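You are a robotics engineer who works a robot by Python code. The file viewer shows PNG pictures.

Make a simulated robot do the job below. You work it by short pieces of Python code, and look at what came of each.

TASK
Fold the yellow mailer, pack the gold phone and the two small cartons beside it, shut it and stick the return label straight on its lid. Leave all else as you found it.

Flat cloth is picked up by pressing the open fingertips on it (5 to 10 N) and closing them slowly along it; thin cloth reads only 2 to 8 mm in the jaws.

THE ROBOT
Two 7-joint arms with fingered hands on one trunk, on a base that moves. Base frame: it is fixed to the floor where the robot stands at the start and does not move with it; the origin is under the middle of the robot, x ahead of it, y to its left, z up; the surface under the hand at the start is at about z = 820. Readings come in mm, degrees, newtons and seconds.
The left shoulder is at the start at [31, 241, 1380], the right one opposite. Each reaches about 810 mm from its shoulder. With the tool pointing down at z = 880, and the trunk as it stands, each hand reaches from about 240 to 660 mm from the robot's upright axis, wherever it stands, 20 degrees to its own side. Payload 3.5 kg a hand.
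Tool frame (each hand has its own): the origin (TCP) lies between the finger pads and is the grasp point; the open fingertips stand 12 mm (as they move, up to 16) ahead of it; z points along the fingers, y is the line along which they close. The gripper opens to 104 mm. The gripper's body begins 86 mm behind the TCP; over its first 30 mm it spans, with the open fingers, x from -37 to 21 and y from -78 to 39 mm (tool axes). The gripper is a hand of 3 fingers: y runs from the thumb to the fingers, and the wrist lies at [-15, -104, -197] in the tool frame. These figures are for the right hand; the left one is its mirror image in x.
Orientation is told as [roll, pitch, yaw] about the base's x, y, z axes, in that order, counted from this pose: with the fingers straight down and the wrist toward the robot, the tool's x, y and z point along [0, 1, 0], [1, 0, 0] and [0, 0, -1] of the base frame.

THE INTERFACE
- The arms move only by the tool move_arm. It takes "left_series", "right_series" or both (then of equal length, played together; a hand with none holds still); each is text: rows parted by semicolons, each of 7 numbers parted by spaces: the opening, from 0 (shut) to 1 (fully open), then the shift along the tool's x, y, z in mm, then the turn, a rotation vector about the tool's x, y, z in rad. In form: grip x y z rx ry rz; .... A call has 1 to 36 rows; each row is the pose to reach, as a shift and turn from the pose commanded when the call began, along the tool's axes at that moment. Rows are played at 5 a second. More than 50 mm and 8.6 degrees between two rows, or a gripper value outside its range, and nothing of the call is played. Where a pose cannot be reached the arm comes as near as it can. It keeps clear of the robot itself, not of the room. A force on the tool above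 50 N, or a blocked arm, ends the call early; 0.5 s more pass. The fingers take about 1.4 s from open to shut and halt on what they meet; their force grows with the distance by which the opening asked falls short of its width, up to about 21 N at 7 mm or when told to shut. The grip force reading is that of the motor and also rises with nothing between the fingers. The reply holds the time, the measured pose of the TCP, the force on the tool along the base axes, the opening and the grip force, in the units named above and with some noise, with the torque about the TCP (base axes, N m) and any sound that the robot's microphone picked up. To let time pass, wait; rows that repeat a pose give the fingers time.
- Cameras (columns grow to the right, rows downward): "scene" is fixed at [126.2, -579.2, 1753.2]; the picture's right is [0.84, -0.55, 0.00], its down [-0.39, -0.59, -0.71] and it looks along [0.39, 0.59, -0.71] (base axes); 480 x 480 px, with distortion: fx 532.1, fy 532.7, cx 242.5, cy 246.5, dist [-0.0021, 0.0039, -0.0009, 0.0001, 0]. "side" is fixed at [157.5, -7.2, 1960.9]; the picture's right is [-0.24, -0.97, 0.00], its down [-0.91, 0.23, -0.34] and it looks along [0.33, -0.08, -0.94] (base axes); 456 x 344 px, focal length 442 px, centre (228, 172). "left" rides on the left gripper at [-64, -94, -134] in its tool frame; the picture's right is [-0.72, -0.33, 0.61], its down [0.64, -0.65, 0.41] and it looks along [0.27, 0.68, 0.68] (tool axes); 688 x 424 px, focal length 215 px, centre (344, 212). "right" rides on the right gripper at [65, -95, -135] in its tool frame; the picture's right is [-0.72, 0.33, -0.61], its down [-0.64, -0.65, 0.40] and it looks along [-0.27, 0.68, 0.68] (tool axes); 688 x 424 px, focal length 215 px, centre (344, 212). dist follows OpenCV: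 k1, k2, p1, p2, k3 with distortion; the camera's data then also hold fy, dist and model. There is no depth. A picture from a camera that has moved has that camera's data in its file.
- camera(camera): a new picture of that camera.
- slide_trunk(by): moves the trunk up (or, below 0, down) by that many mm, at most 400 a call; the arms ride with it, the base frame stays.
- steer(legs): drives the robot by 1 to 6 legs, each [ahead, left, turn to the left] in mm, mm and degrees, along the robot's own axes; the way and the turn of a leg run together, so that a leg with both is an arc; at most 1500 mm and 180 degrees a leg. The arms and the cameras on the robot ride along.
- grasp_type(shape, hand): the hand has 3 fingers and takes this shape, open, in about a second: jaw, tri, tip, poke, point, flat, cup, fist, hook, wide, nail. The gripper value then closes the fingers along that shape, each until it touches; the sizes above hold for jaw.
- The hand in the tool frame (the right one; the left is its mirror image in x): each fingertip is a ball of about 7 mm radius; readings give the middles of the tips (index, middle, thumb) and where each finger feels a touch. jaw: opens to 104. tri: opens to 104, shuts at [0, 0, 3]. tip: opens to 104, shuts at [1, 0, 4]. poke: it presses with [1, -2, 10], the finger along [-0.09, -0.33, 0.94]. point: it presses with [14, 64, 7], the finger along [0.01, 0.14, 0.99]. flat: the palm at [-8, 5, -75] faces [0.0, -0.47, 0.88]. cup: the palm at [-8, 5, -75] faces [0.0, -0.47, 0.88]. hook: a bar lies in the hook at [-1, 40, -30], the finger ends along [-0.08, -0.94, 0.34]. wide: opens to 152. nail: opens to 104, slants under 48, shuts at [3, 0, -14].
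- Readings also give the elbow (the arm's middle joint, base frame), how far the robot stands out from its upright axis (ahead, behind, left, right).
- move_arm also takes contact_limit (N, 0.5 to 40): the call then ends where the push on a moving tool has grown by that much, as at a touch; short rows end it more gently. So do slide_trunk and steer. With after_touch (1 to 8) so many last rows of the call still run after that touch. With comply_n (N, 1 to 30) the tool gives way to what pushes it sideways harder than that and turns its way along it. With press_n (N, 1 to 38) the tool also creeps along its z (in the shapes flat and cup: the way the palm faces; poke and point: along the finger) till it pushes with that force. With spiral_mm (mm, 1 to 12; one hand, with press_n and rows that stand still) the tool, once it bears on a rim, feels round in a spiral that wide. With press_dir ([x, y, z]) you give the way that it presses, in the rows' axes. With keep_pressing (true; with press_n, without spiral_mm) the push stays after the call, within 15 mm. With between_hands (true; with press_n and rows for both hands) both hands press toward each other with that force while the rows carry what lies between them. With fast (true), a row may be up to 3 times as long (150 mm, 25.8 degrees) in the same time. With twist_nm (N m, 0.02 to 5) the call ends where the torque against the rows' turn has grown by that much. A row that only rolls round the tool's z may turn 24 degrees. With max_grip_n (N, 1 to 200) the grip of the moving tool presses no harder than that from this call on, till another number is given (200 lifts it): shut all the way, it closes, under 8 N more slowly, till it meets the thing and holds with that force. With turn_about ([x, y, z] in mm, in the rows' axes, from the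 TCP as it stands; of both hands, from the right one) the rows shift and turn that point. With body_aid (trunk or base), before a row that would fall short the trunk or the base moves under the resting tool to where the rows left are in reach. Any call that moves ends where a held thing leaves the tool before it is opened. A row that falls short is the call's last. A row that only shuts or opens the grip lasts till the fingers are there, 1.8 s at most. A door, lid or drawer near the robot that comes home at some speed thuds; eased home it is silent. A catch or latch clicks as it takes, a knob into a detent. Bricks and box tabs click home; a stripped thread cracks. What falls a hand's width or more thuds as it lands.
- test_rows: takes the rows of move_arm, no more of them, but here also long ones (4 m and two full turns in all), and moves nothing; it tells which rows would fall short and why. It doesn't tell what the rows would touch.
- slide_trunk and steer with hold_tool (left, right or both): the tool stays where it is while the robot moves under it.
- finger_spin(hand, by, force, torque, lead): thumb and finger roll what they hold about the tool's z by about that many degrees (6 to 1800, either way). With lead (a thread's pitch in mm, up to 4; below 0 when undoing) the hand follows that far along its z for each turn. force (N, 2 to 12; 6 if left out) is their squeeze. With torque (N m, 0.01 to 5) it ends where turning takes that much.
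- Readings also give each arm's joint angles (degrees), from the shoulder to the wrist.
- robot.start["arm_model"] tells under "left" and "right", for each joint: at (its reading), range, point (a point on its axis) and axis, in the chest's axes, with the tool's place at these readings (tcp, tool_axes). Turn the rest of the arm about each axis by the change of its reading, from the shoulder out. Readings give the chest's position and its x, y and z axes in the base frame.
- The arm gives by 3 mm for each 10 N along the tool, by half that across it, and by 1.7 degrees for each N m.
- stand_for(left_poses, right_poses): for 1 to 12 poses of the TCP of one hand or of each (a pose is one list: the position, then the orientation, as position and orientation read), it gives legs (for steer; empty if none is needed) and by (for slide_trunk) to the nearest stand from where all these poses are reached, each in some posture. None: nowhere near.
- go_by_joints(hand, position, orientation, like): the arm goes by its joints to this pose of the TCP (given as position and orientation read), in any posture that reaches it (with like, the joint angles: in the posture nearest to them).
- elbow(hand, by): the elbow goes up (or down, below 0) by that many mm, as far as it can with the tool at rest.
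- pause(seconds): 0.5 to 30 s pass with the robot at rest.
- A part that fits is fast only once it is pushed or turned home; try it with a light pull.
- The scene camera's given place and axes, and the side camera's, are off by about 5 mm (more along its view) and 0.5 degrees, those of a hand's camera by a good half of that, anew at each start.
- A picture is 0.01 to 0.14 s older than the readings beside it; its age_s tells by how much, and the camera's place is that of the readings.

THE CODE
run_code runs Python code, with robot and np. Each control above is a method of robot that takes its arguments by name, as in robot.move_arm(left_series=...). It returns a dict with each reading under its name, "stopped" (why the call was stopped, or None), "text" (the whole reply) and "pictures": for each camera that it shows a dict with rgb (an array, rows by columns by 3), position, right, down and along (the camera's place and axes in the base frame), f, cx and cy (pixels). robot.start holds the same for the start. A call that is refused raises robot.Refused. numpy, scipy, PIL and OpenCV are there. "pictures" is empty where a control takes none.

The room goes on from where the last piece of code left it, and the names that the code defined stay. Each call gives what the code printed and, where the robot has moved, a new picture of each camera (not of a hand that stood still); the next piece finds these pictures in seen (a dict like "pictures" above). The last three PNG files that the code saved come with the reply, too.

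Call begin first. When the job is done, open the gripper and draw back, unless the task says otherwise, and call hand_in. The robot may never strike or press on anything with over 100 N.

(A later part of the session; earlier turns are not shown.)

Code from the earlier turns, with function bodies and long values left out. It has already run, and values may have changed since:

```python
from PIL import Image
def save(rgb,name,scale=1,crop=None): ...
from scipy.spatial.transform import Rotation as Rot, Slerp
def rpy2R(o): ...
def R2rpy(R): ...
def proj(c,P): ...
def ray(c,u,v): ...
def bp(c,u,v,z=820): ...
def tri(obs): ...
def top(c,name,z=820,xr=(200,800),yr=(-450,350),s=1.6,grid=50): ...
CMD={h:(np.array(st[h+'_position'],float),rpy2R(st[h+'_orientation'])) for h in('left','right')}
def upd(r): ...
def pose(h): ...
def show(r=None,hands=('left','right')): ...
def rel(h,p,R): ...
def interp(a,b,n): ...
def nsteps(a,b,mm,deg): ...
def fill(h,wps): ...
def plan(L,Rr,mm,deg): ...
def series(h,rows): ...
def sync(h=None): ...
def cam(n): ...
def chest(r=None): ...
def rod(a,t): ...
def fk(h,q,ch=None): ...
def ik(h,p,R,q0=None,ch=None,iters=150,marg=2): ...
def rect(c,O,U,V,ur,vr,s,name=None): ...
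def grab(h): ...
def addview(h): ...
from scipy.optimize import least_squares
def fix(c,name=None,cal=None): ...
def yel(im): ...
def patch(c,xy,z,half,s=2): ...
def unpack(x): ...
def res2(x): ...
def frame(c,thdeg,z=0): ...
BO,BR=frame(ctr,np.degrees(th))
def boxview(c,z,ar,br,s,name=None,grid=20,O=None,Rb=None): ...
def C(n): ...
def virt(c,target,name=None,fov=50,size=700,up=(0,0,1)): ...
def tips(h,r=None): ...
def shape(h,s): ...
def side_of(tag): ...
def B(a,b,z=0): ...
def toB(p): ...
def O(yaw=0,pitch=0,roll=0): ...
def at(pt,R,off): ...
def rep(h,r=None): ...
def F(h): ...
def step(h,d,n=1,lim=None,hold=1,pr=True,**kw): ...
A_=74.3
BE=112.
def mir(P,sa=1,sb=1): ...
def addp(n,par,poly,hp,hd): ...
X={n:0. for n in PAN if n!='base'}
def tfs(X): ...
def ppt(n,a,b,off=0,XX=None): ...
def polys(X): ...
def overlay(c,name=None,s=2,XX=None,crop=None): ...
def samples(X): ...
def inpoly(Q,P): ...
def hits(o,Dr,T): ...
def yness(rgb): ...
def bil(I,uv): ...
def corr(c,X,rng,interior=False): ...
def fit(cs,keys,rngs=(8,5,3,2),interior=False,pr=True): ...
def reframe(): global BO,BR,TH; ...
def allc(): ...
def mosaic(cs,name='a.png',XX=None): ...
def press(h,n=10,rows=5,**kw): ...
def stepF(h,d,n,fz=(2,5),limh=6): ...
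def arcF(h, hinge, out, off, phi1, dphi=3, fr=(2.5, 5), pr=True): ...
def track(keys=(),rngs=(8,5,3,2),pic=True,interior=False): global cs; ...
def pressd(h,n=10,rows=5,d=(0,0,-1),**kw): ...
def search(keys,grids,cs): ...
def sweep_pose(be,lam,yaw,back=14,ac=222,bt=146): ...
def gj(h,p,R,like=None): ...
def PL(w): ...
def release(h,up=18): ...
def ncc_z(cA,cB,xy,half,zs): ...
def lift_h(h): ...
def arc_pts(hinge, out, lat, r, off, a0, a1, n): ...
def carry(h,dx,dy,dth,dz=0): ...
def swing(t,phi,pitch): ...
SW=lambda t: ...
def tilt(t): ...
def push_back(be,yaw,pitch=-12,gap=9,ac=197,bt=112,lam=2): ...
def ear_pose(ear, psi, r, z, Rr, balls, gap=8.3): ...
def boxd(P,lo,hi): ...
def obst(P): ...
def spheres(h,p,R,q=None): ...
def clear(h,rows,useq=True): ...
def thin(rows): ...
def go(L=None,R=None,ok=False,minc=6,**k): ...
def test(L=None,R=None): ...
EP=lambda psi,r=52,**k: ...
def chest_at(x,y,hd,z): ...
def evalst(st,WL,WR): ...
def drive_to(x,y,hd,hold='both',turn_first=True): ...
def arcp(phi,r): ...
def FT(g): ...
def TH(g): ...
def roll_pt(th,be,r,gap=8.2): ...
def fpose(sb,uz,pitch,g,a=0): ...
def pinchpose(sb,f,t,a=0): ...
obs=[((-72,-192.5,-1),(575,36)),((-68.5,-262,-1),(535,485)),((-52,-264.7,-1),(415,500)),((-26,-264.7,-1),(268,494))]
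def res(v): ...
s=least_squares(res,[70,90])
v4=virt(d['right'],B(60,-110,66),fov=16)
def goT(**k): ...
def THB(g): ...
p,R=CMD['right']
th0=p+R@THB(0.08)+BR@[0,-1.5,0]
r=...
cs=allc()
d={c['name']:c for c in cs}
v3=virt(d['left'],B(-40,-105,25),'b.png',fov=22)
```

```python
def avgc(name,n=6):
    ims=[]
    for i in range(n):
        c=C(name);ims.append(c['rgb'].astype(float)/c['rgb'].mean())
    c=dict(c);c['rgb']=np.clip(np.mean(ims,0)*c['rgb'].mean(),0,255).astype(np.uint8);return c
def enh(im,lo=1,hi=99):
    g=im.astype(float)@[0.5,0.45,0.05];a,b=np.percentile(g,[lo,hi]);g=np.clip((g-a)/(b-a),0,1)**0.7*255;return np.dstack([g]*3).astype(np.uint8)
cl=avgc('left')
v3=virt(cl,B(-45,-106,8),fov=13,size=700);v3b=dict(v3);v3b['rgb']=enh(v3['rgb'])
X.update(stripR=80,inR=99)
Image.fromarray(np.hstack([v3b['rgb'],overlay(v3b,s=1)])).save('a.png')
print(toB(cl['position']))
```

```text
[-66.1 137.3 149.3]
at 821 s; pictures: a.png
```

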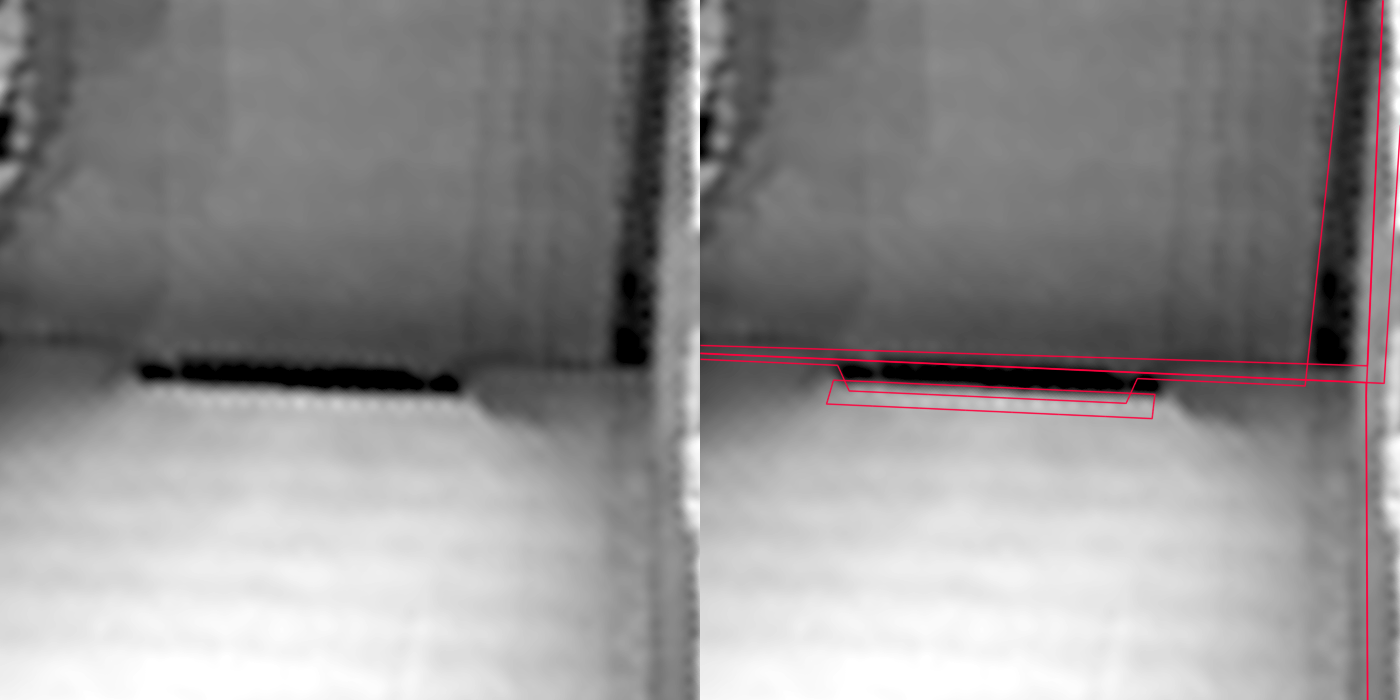

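```python
Rr=O(91.5,3);r=goT(R=[(B(-5,-111.3,35),Rr,0.13)],hold=3,quiet=True);rep('right');print(r['right_finger_force'])
release('left',25)
go(L=[(B(15,46,100),O(-90,0),0.5),(B(30,116,100),O(-90,0),0.4)],quiet=True,hold=1)
cs=allc();fit(cs,['x','y','th','back','lid','front','eBL'],(4,3,2));reframe()
pe=toB(ppt('eBL',A_+50,BE+46));print(pe)
go(L=[(B(pe[0],pe[1],54),O(-90,0),0.4)],quiet=True,hold=1,mm=15)
r=goT(L=[(None,None,0.0)],quiet=True,hold=5,max_grip_n=10);rep('left');print(r['left_finger_force'])
cs=allc();fit(cs,['x','y','th','back','lid','front'],(4,3,2));mosaic(cs)
```

```text
right tcp [  -6.  -110.7   35.3] tips [[-12.2, -99.3, 32.7], [5.5, -96.8, 34.0], [-5.7, -122.3, 33.6]] F [-1.4  0.7  0.7] op 16.0 {'right_mean force': [-0.23, 0.2, 0.65], 'right_touch': [[4.3, 6.0, 2.7], [-12.1, 5.2, 1.6], [-0.8, -5.1, 1.5]]}
3.3
fit {'x': 396.0, 'y': 10.5, 'th': -4.7, 'back': 84.7, 'lid': -0.1, 'front': 89.8, 'eBL': 85.1} [234, 217, 162, 87] med 0.46
[ 33.3 115.9  55. ]
left tcp [ 33.3 116.6  56.1] tips [[28.4, 111.5, 51.5], [43.8, 109.9, 53.8], [33.5, 124.0, 52.9]] F [-0.4 -0.1  0.1] op 0.5 {'left_mean force': [-0.16, -0.05, -0.02], 'left_touch': [[-4.6, 1.7, 3.9], [12.1, 1.8, 3.5], [-0.1, -1.6, 2.6]]}
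10.4
fit {'x': 396.2, 'y': 10.3, 'th': -4.8, 'back': 85.2, 'lid': -1.2, 'front': 90.6} [232, 215, 141, 102] med 0.38
at 831 s; pictures: scene, right, left, side, a.png
```

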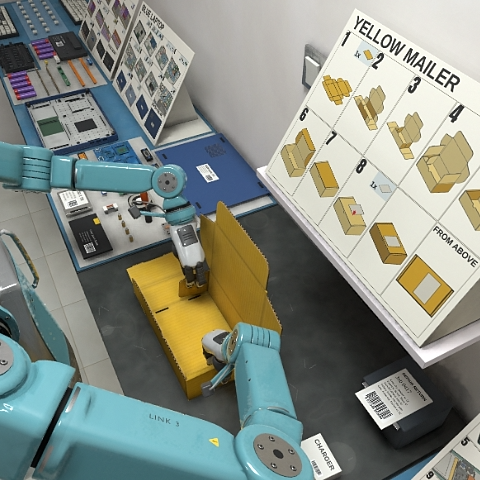

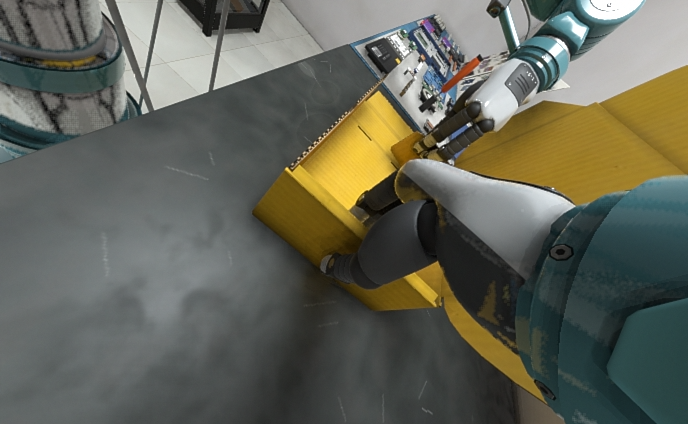

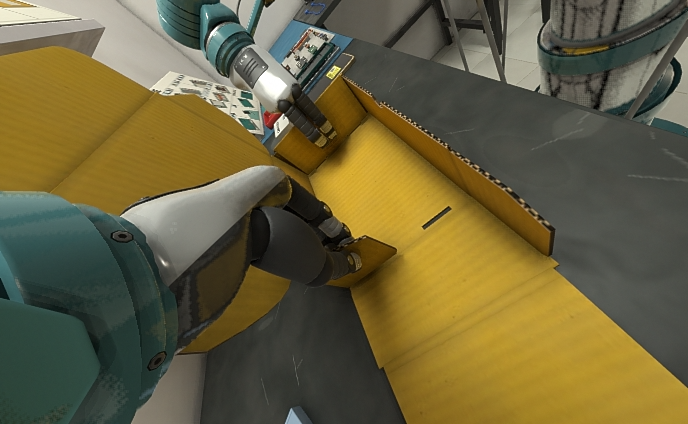

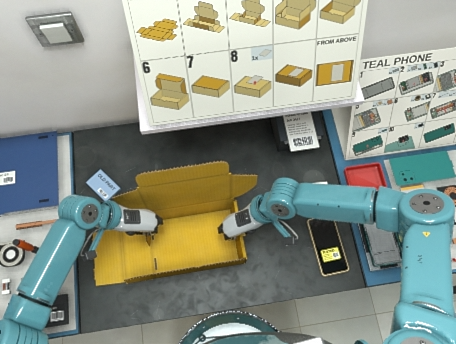

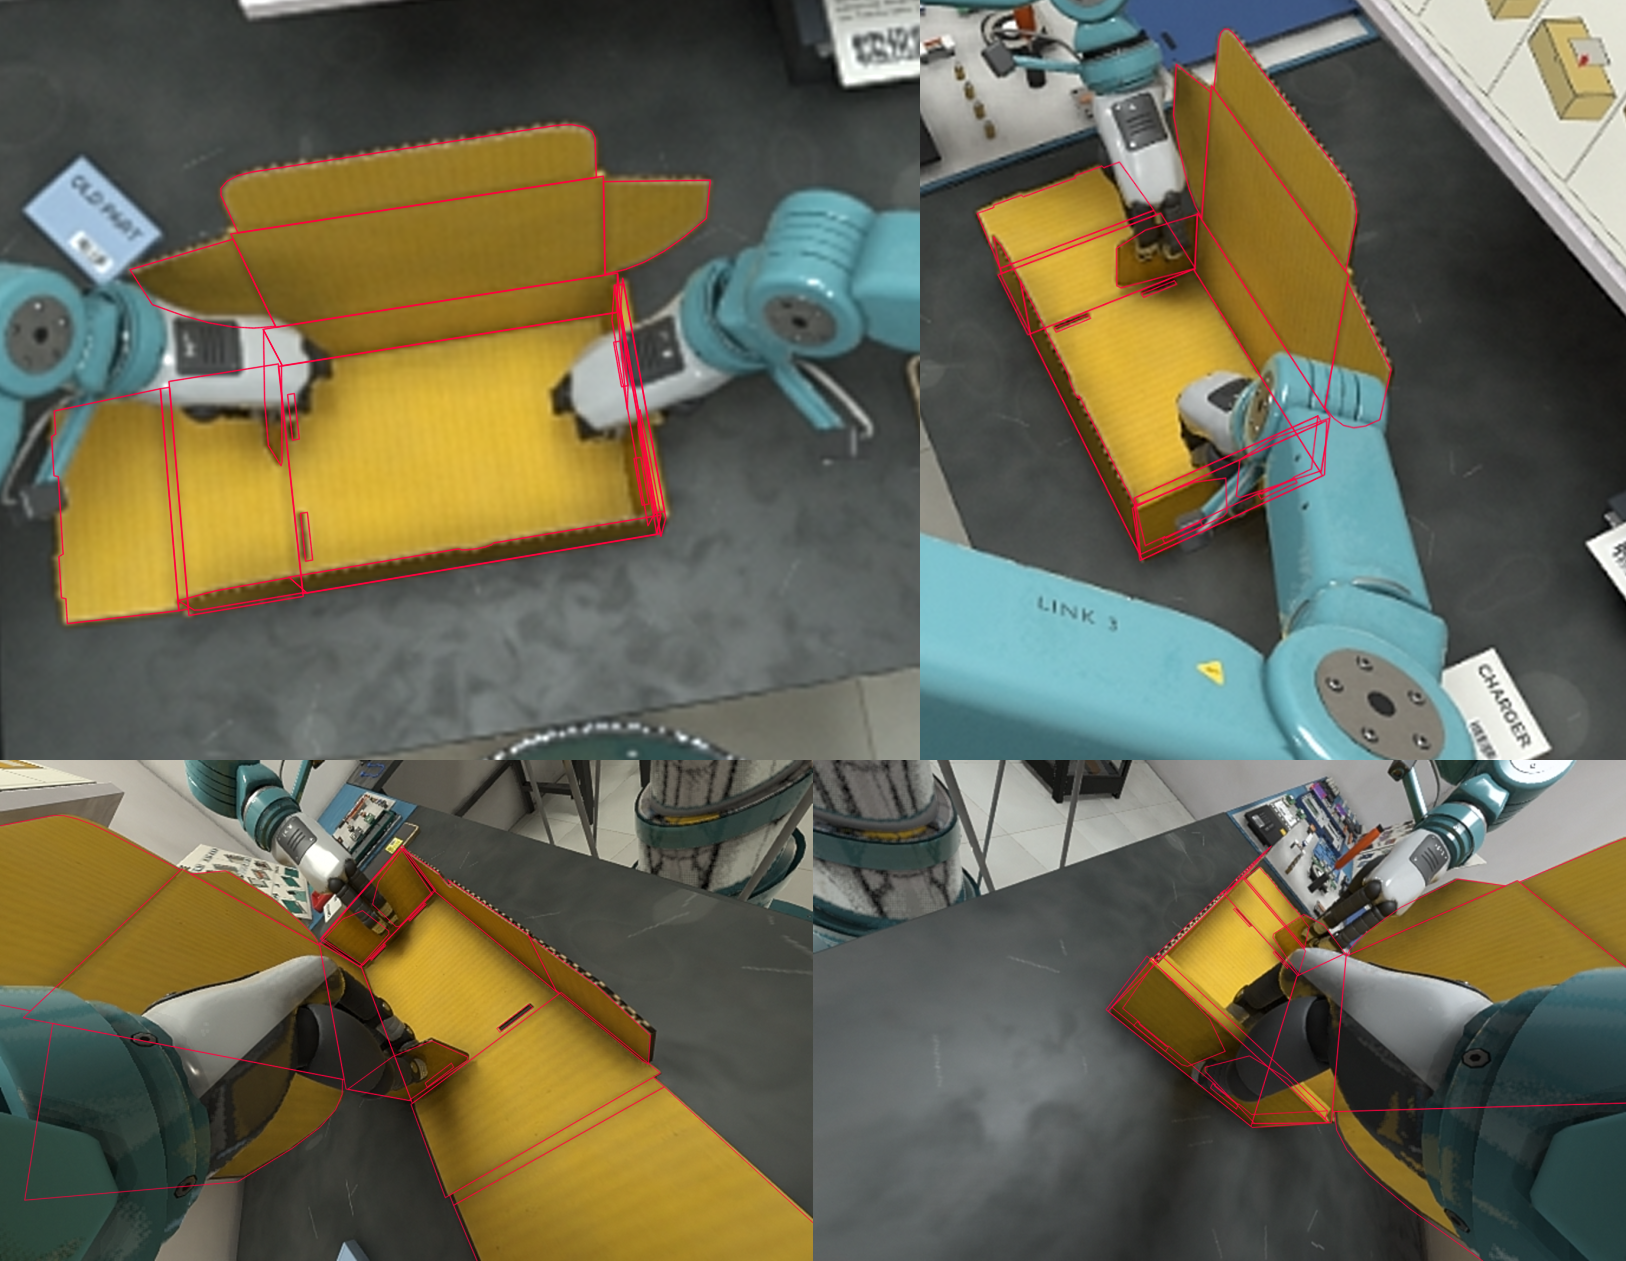

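```python
reframe()
def rot_about(pose_,pt,ax,deg):
    Q=Rot.from_rotvec(np.asarray(ax,float)*np.radians(deg)).as_matrix();return (pt+Q@(pose_[0]-pt),Q@pose_[1])
p0=CMD['left']
for dg in(2,4,5.5,7):
    r=goT(L=[rot_about(p0,B(A_,0,1),-BR[:,1],dg)],hold=2,quiet=True);print(dg,F('left')@BR,F('right')@BR,toB(r['left_position']))
    cs=allc();fit(cs,['x','y','th','back','lid','front'],(4,3,2))
    if X['back']>90: break
for g,db in[(0.08,-0.8),(0.0,-0.7)]:
    r=goT(R=[(CMD['right'][0]+BR@[0,db,-0.5],None,g)],hold=4,quiet=True,max_grip_n=200);rep('right');print(r['right_finger_force'])
mosaic(allc())
```

```text
2 [-0.3 -0.9 -0.5] [0.6 0.2 0.9] [ 31.7 116.3  53.9]
fit {'x': 395.8, 'y': 10.0, 'th': -4.4, 'back': 85.8, 'lid': -1.0, 'front': 90.8} [228, 216, 145, 103] med 0.38
4 [-1.  -0.2  1.4] [0.  0.4 0.8] [ 30.5 116.7  51.7]
fit {'x': 396.1, 'y': 9.4, 'th': -4.7, 'back': 88.0, 'lid': -1.2, 'front': 90.8} [228, 212, 152, 103] med 0.44
5.5 [-0.7 -1.1  2.1] [0.1 0.7 0.3] [ 29.8 117.3  51.2]
fit {'x': 396.5, 'y': 10.1, 'th': -4.9, 'back': 90.4, 'lid': -1.0, 'front': 90.5} [223, 206, 106, 114] med 0.42
right tcp [  -6.2 -111.8   34.4] tips [[-11.9, -99.7, 30.2], [4.5, -98.6, 30.2], [-6.2, -120.3, 32.0]] F [-0.9  0.2 -0.1] op 8.2 {'right_mean force': [0.0, -0.14, -0.14], 'right_touch': [[5.9, 6.5, 4.4], [-11.5, 6.9, 3.9], [-0.2, -1.8, 1.8]]}
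2.9
right tcp [  -5.8 -111.5   34.4] tips [[-12.2, -99.4, 30.1], [4.7, -99.0, 30.1], [-5.4, -118.4, 32.7]] F [ 0.8 -0.   1.2] op 8.6 {'right_mean force': [0.25, 0.57, 0.02], 'right_touch': [[7.0, 8.1, 4.7], [-11.4, 6.6, 3.9], [-0.5, -1.9, 2.0]]}
21.6
at 838 s; pictures: scene, right, left, side, a.png
```

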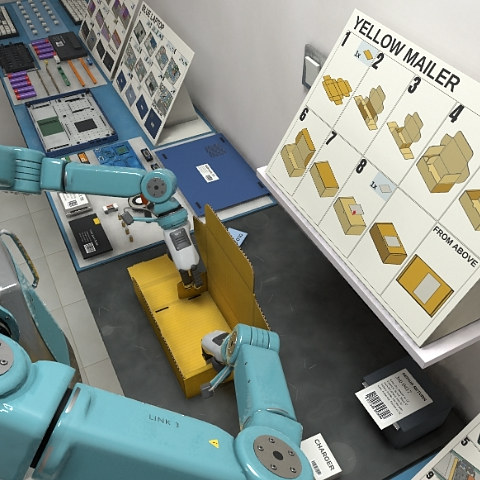

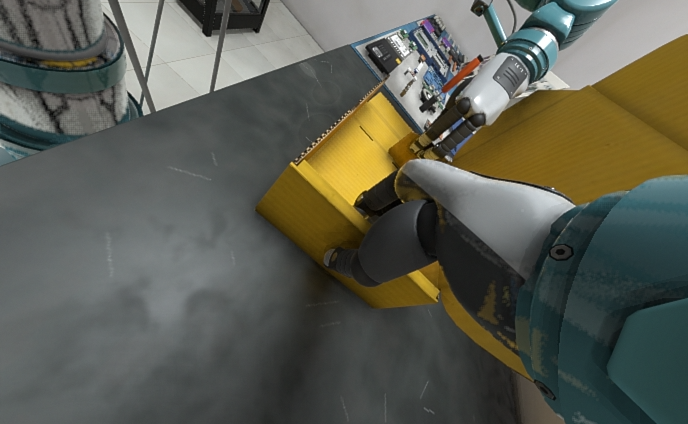

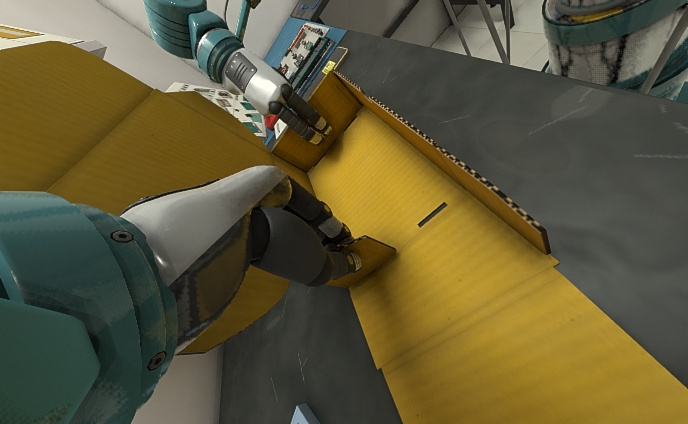

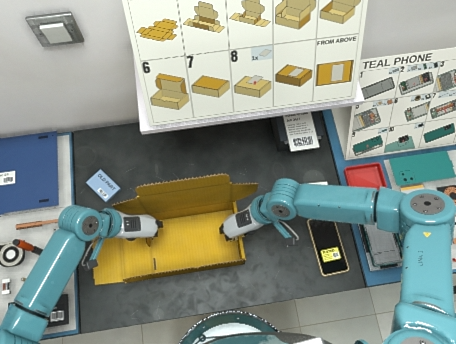

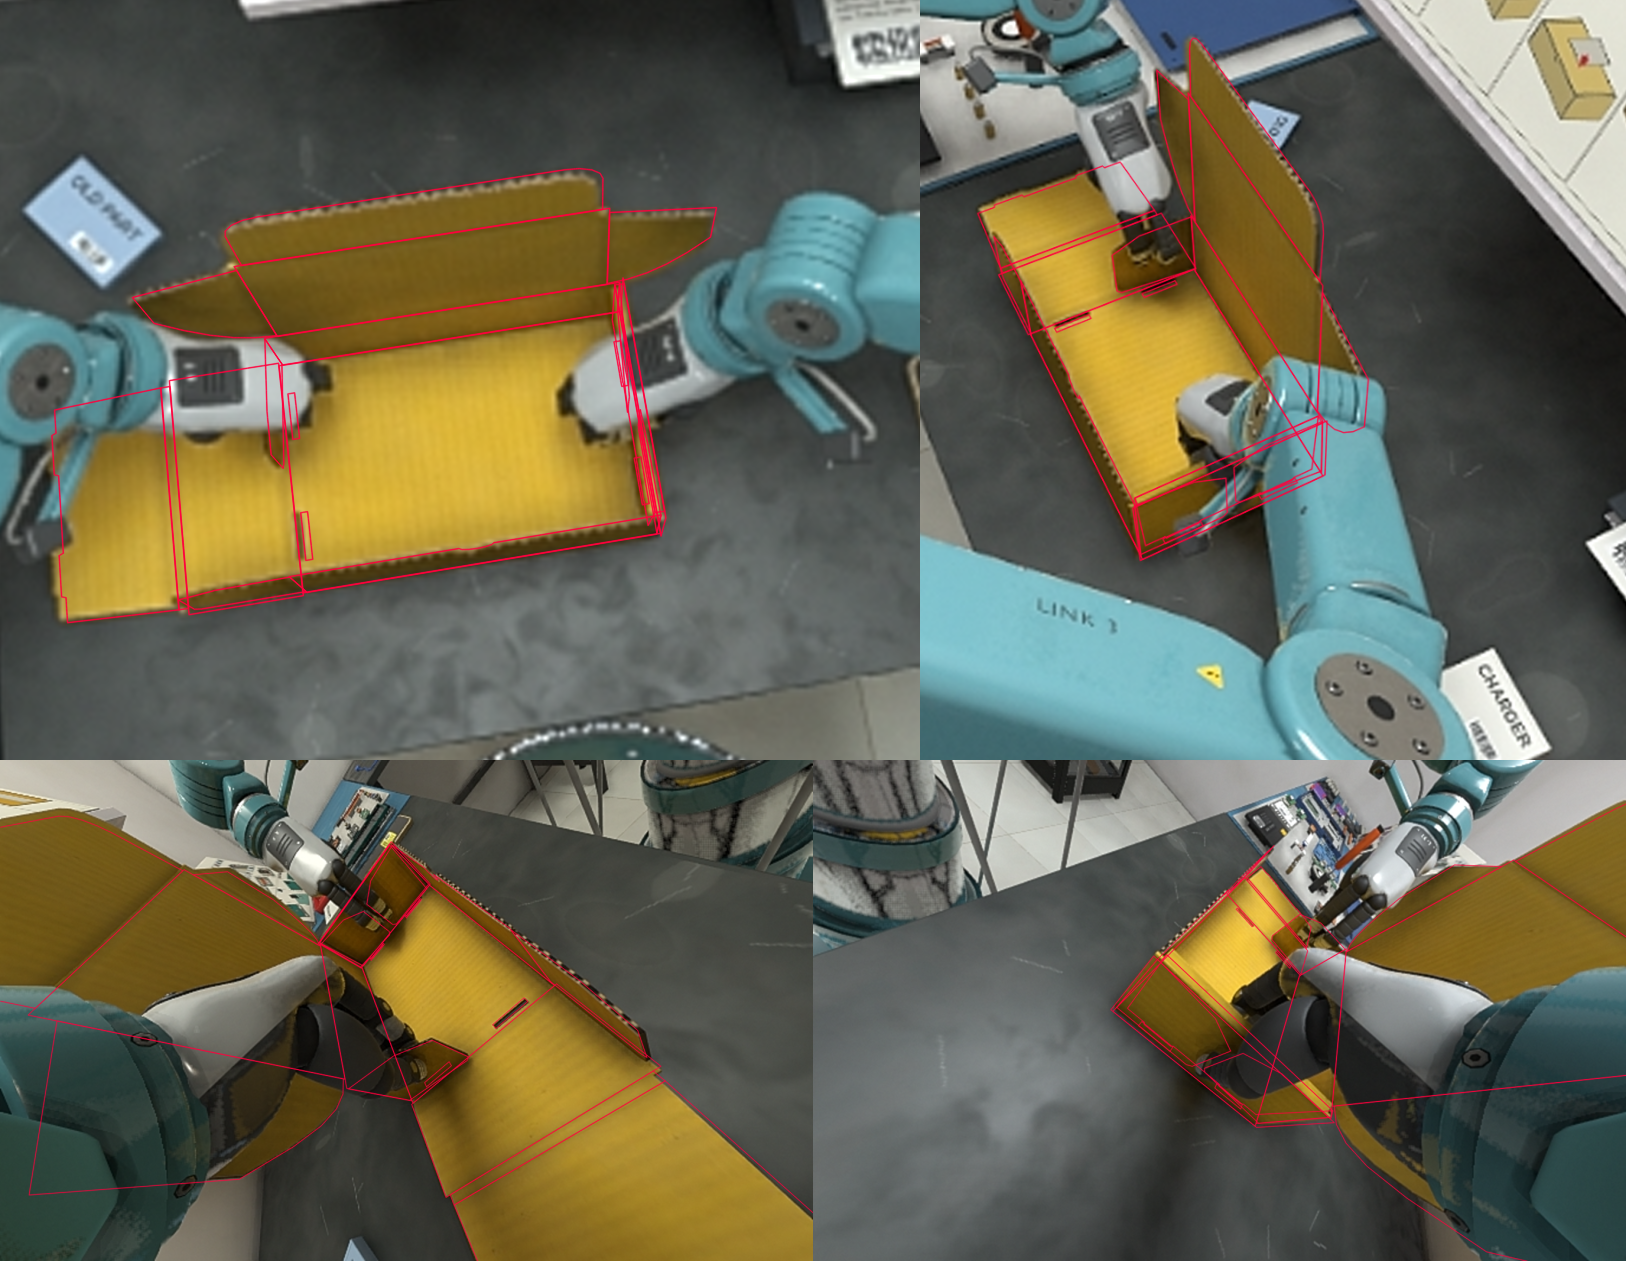

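```python
r=goT(L=[(None,None,0.4)],quiet=True,hold=3,max_grip_n=200)
go(L=[(B(20,112,105),O(-90,0),0.4)],quiet=True)
WL=[(B(0,50,105),O(-50,0),0.3),(B(5,25,105),O(-15,0),0.3),(B(10,15,25),O(-15,0),0.3)]
test(L=WL)
go(L=WL,quiet=True,hold=2)
cs=allc();fit(cs,['x','y','th','back','lid','front'],(4,3,2));reframe()
cl=avgc('left');print(toB(cl['position']))
v3=virt(cl,B(-45,-106,8),fov=26,size=700,up=BR[:,1]*-1);v3b=dict(v3);v3b['rgb']=enh(v3['rgb'])
X.update(stripR=85,inR=95)
Image.fromarray(np.hstack([v3['rgb'],overlay(v3b,s=1)])).save('a.png')
```

```text
left clearance (68.5, 'table', 'palm', 9)
['every row is in reach']
fit {'x': 396.8, 'y': 13.4, 'th': -5.3, 'back': 91.7, 'lid': -2.1, 'front': 91.2} [208, 177, 68, 105] med 0.4
[-100.2  -27.8  162. ]
at 845 s; pictures: scene, left, side, a.png
```

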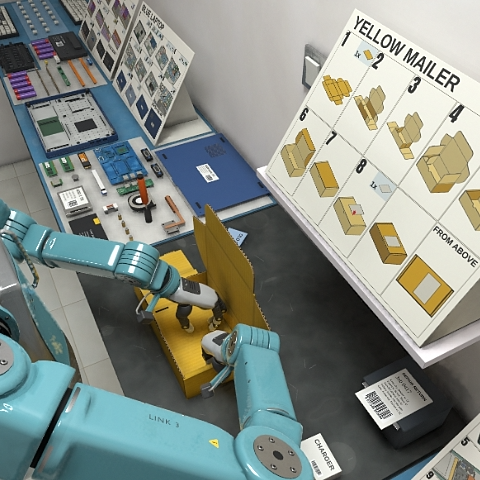

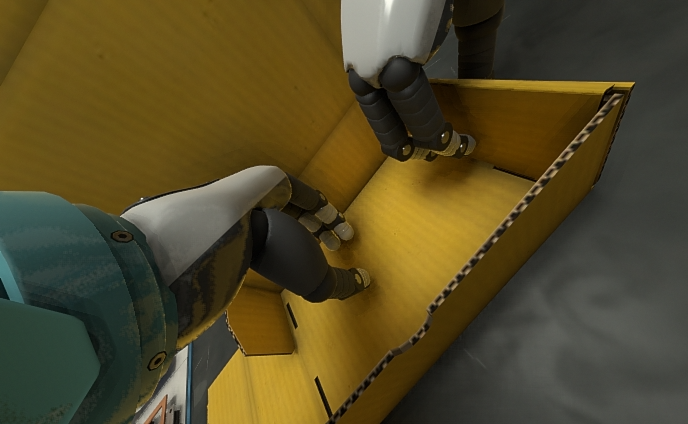

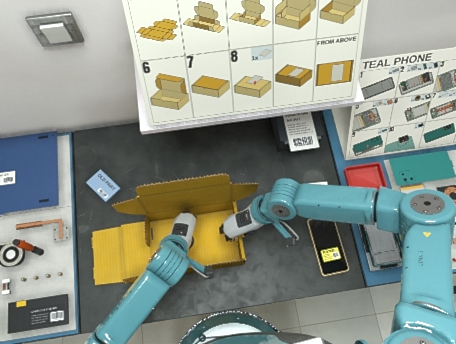

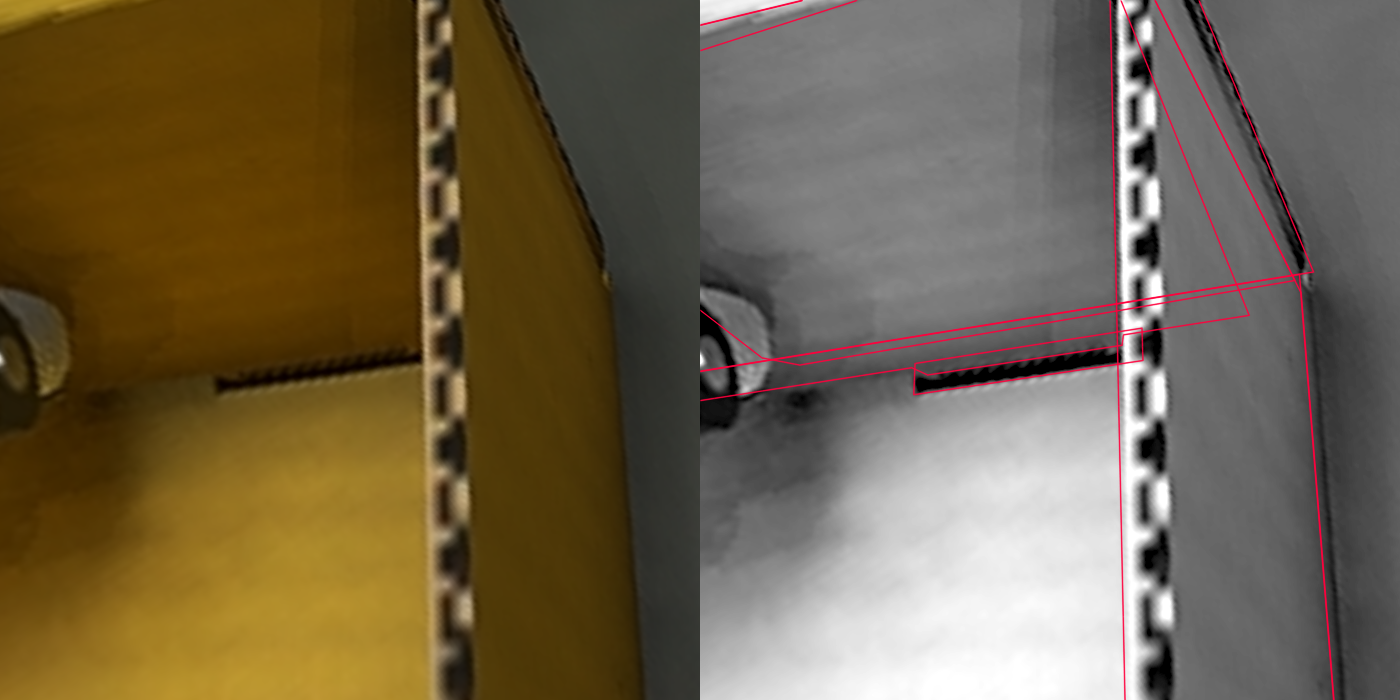

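```python
go(L=[(B(10,15,15),O(-15,0),0.3)],quiet=True,hold=1);press('left',10,6)
sync('right');rep('right')
r=goT(R=[(CMD['right'][0]+BR@[0,1.5,0],None,0.16)],hold=4,quiet=True);rep('right');print(r['right_finger_force'])
cl=avgc('left',3)
v3=virt(cl,B(-45,-106,8),fov=26,size=700,up=BR[:,1]*-1);v3b=dict(v3);v3b['rgb']=enh(v3['rgb'])
Image.fromarray(np.hstack([v3['rgb'],overlay(v3b,s=1)])).save('a.png')
```

```text
left tcp [12.  16.1 14.2] tips [[31.1, 4.8, 10.3], [37.6, 19.6, 10.7], [-11.1, 22.1, 11.0]] F [-0.2  0.5 11. ] op 31.1 {'left_mean force': [-0.7, 0.6, 8.48], 'left_touch': [[-9.7, 23.3, 12.4], None, [-4.2, -27.1, 12.1]]}
right tcp [  -6.6 -116.5   32. ] tips [[-14.1, -104.6, 29.2], [3.7, -105.7, 28.4], [-6.2, -123.4, 30.3]] F [ 1.3  0.1 -1.1] op 8.7 {'right_mean force': [1.04, 0.08, 0.23], 'right_touch': [[7.4, 8.3, 4.2], [-10.7, 6.4, 3.2], [-0.2, -2.3, 1.7]]}
  !! right off by 3.6 mm 0.0 deg [2.1 0.1 3. ]
right tcp [  -4.6 -114.7   35. ] tips [[-10.8, -98.2, 29.6], [6.2, -98.9, 30.7], [-3.7, -127.6, 33.7]] F [-0.2  0.6  0.5] op 18.3 {'right_mean force': [0.09, 0.48, -0.36], 'right_touch': [[5.8, 10.8, 5.1], [-11.6, 10.4, 5.1], None]}
0.1
at 848 s; pictures: scene, right, left, side, a.png
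```

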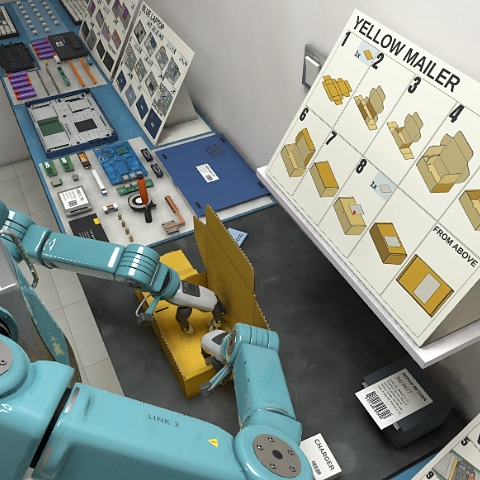

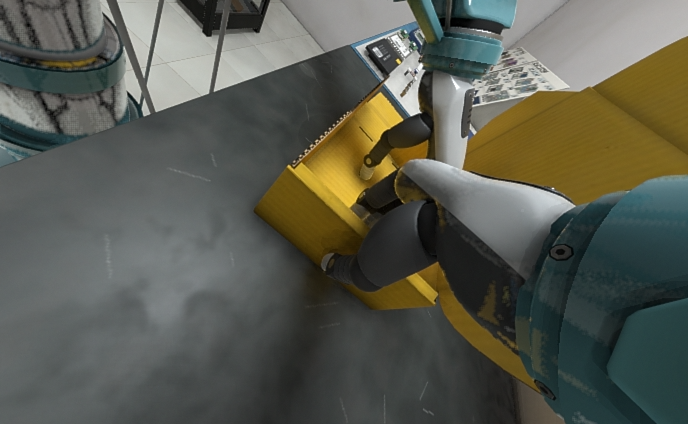

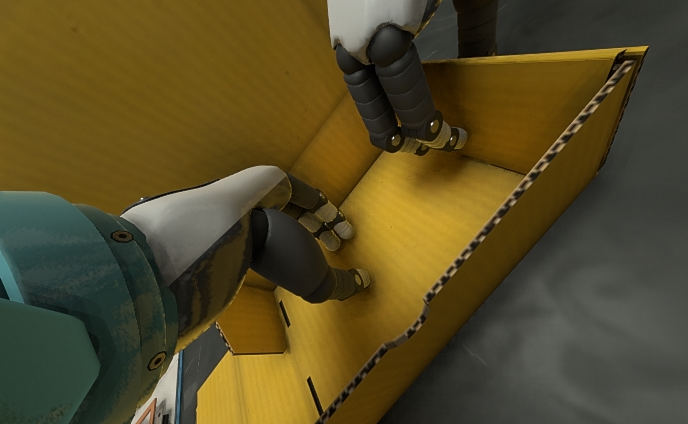

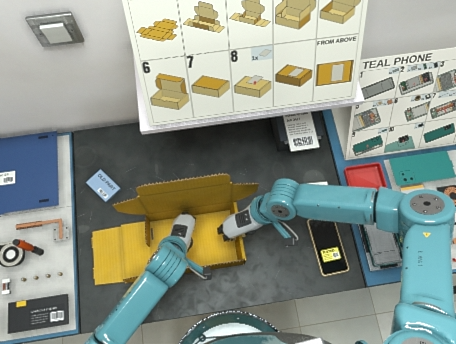

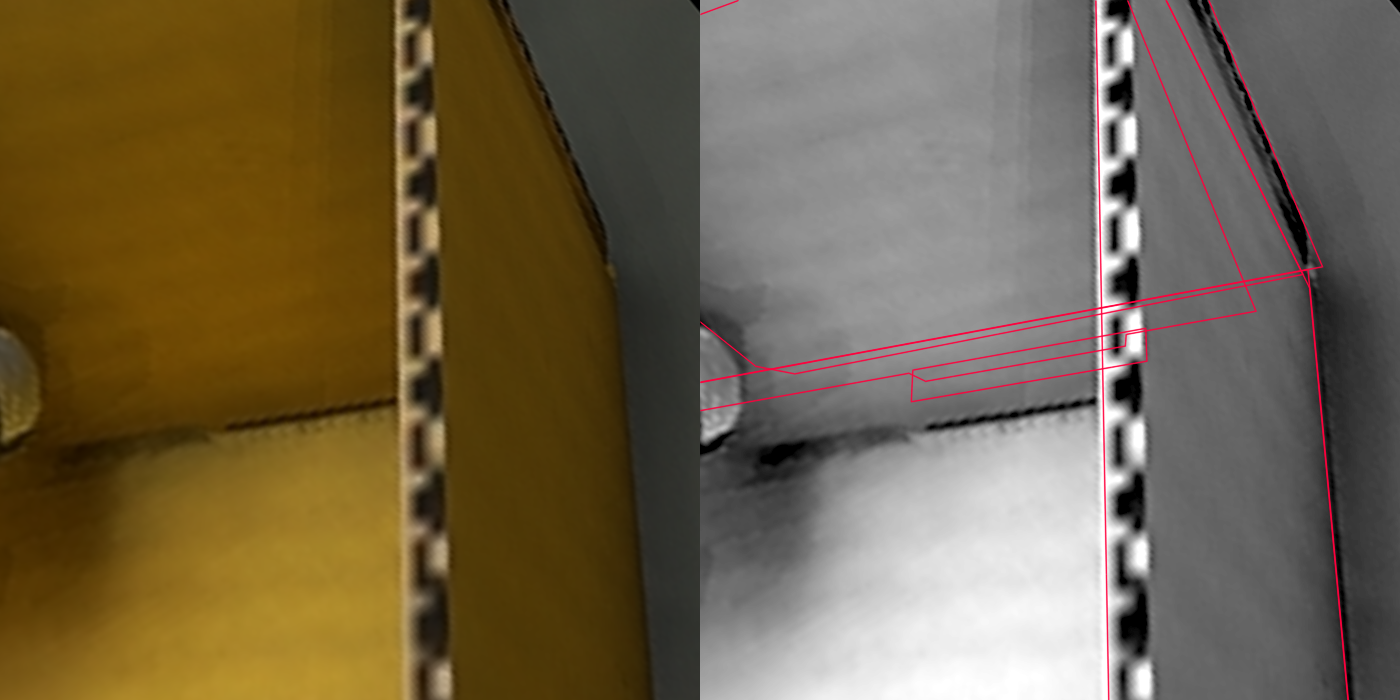

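```python
cs=allc();fit(cs,['x','y','th','back','lid','front'],(4,3,2));reframe();sync('right');rep('right')
p=toB(CMD['right'][0]);Rr=O(91,-2)
for z in(30,25,20,16):
    r=goT(R=[(B(-3,-110.5,z),Rr,0.16)],hold=1,quiet=True,mm=5);rep('right')
    if F('right')[2]>7: break
for g in(0.1,0.05,0.0):
    r=goT(R=[(None,None,g)],hold=3,quiet=True);rep('right');print(r['right_finger_force'])
cl=avgc('left',3)
v3=virt(cl,B(-45,-106,8),fov=26,size=700,up=BR[:,1]*-1);v3b=dict(v3);v3b['rgb']=enh(v3['rgb'])
Image.fromarray(np.hstack([v3['rgb'],overlay(v3b,s=1)])).save('a.png')
```

```text
fit {'x': 396.3, 'y': 13.1, 'th': -5.5, 'back': 91.4, 'lid': -1.9, 'front': 90.8} [207, 173, 71, 113] med 0.37
right tcp [  -3.8 -114.3   35. ] tips [[-10.1, -97.9, 29.6], [6.9, -98.5, 30.7], [-2.9, -127.3, 33.7]] F [-0.2  0.6  0.5] op 18.3 {'right_mean force': [0.09, 0.48, -0.36], 'right_touch': [[5.8, 10.8, 5.1], [-11.6, 10.4, 5.1], None]}
right tcp [  -4.1 -109.4   30.2] tips [[-10.8, -95.4, 26.4], [6.6, -93.9, 26.5], [-2.9, -125.3, 27.3]] F [ 0.8 -0.1  0.3] op 14.1 {'right_touch': [[6.1, 8.1, 5.0], None, None]}
right tcp [  -4.3 -108.4   25.2] tips [[-9.8, -92.1, 21.8], [6.2, -91.7, 22.1], [-3.1, -124.3, 22.3]] F [0.1 0.7 0.3] op 15.8 {'right_touch': [[6.0, 9.8, 5.2], None, None]}
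right tcp [  -5.4 -110.3   18.7] tips [[-10.4, -95.8, 15.4], [5.1, -93.6, 15.6], [-4.3, -126.2, 15.8]] F [-0.6  0.2  0.3] op 16.1 {'right_touch': [[6.5, 9.0, 3.7], None, None]}
right tcp [  -4.2 -109.8   14.5] tips [[-10.3, -94.2, 11.5], [6.3, -93.1, 11.4], [-3.1, -125.7, 11.6]] F [0.4 1.4 0.6] op 16.1 {'right_touch': [[5.8, 9.1, 3.8], None, None]}
  !! right off by 4.8 mm 0.2 deg [-2.1 -2.2 -3.7]
right tcp [  -4.8 -112.9   12.3] tips [[-11.1, -101.7, 9.2], [6.0, -100.7, 10.5], [-4.9, -124.4, 10.0]] F [-0.6 -3.3  0.7] op 12.5 {'right_mean force': [-0.54, -2.92, 0.04], 'right_touch': [[5.6, 5.0, 2.4], None, [0.4, -5.0, 3.5]]}
7.9
  !! right off by 3.1 mm 0.4 deg [-1.2 -0.9 -2.7]
right tcp [  -4.1 -111.6   13.3] tips [[-10.6, -101.1, 10.9], [5.6, -101.3, 10.2], [-4.6, -120.1, 11.2]] F [-1.2 -2.4 -0.2] op 8.8 {'right_mean force': [-0.61, -3.03, 0.34], 'right_touch': [[6.0, 5.1, 2.6], [-10.4, 4.8, 3.6], [0.1, -4.0, 1.8]]}
12.6
  !! right off by 3.1 mm 0.4 deg [-1.3 -0.5 -2.8]
right tcp [  -4.2 -111.2   13.2] tips [[-10.8, -100.7, 10.8], [6.1, -100.3, 11.8], [-3.9, -120.1, 11.0]] F [-1.2 -2.5  0.7] op 8.8 {'right_mean force': [-0.62, -2.46, -0.03], 'right_touch': [[6.1, 4.8, 2.9], [-11.6, 5.1, 1.9], [-0.5, -4.2, 1.5]]}
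21.5
at 857 s; pictures: scene, right, left, side, a.png
```

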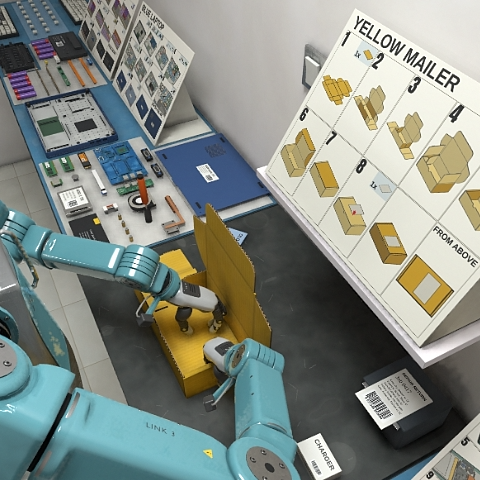

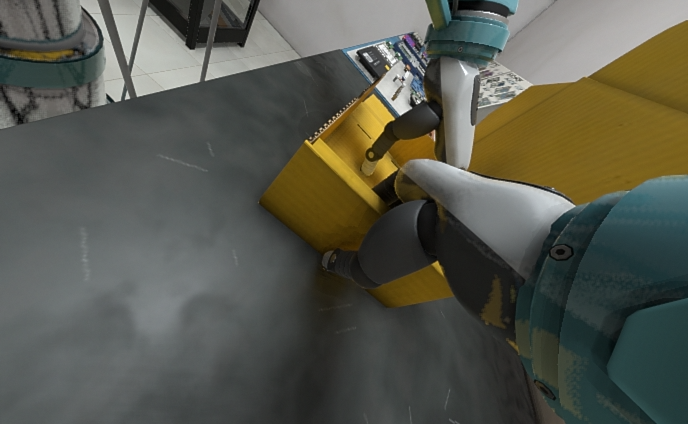

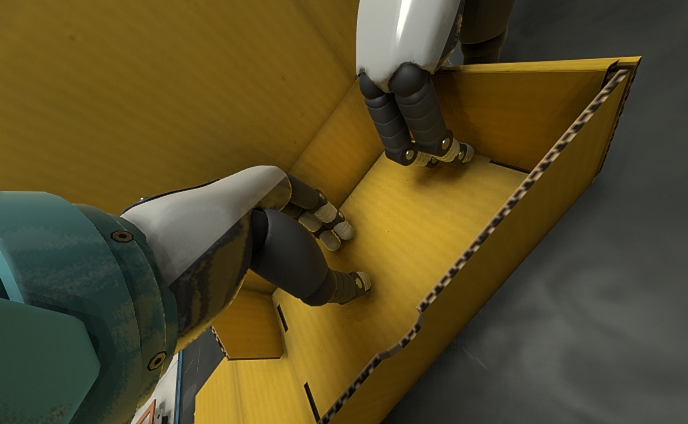

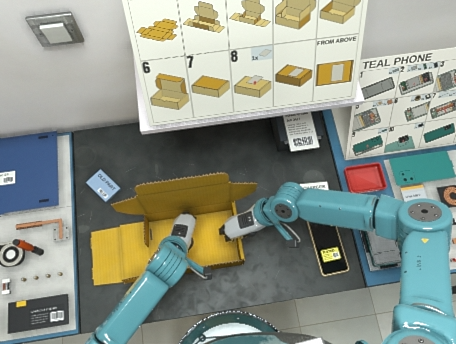

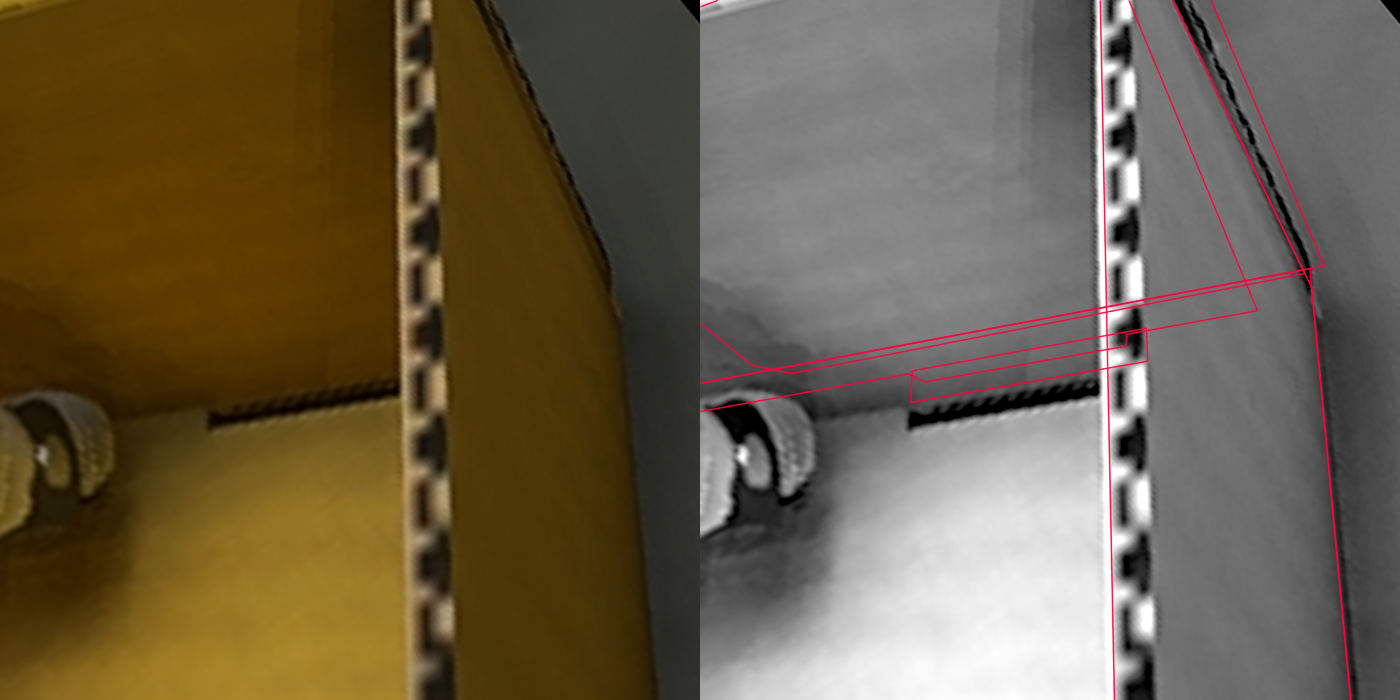

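```python
sync('right');p,R=CMD['right'];th0=p+R@THB(0.08)+BR@[0,-0.5,0]
for pt,dz in[(2,0),(6,-0.5),(10,-1.5),(13,-3)]:
    Rr=O(91,pt);r=goT(R=[(at(th0+[0,0,dz],Rr,THB(0.08)),Rr,0.0)],hold=2,quiet=True);rep('right');print(r['right_finger_force'],r['right_opening'],r['right_ft_torque'])
    if F('right')[2]>15: break
cl=avgc('left',3)
v3=virt(cl,B(-45,-106,8),fov=26,size=700,up=BR[:,1]*-1);v4=virt(cl,B(-70,-108,72),fov=16,size=700)
Image.fromarray(np.hstack([v3['rgb'],v4['rgb']])).save('a.png')
```

```text
right tcp [  -3.2 -110.8   14.2] tips [[-9.7, -100.4, 11.1], [7.2, -100.1, 12.1], [-3.0, -119.8, 12.6]] F [-0.6 -0.5  0.1] op 8.8 {'right_mean force': [-1.38, -1.62, 0.14], 'right_touch': [[6.2, 5.9, 3.0], [-10.8, 5.4, 2.2], [-0.2, -3.7, 2.3]]}
20.9 8.8 [0.01, 0.0, 0.05]
  !! right off by 4.2 mm 0.6 deg [0.7 1.3 3.9]
right tcp [  -3.6 -110.    14.9] tips [[-11.2, -101.2, 10.9], [7.4, -100.8, 12.0], [-4.1, -118.9, 13.8]] F [ 0.8 -0.9  4. ] op 8.6 {'right_mean force': [1.79, -0.12, 2.06], 'right_touch': [[7.8, 6.0, 5.6], [-11.4, 4.8, 2.0], [1.3, -4.7, 2.2]]}
20.8 8.6 [0.14, 0.04, -0.03]
  !! right off by 5.6 mm 0.7 deg [-0.6  2.8  4.8]
right tcp [  -5.1 -108.6   13.9] tips [[-10.2, -100.6, 10.6], [5.9, -99.6, 10.3], [-4.4, -119.1, 12.7]] F [-0.5  0.1  6.2] op 8.0 {'right_mean force': [-0.3, 0.17, 5.91], 'right_touch': [[7.1, 6.1, 6.0], [-10.9, 3.9, 2.3], [-0.2, -4.8, 1.3]]}
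20.3 8.0 [0.15, 0.14, -0.01]
  !! right off by 8.2 mm 0.6 deg [1.  2.3 7.8]
right tcp [  -3.4 -109.    14.8] tips [[-9.8, -101.5, 10.7], [7.6, -101.4, 12.5], [-2.8, -121.1, 14.0]] F [-0.8 -0.6  9.6] op 7.5 {'right_mean force': [-1.24, -0.58, 10.44], 'right_touch': [[7.3, 5.6, 7.7], [-9.8, 2.9, 1.6], [-0.1, -6.2, 1.4]]}
20.9 7.5 [0.24, 0.08, -0.07]
at 861 s; pictures: scene, right, left, side, a.png
```

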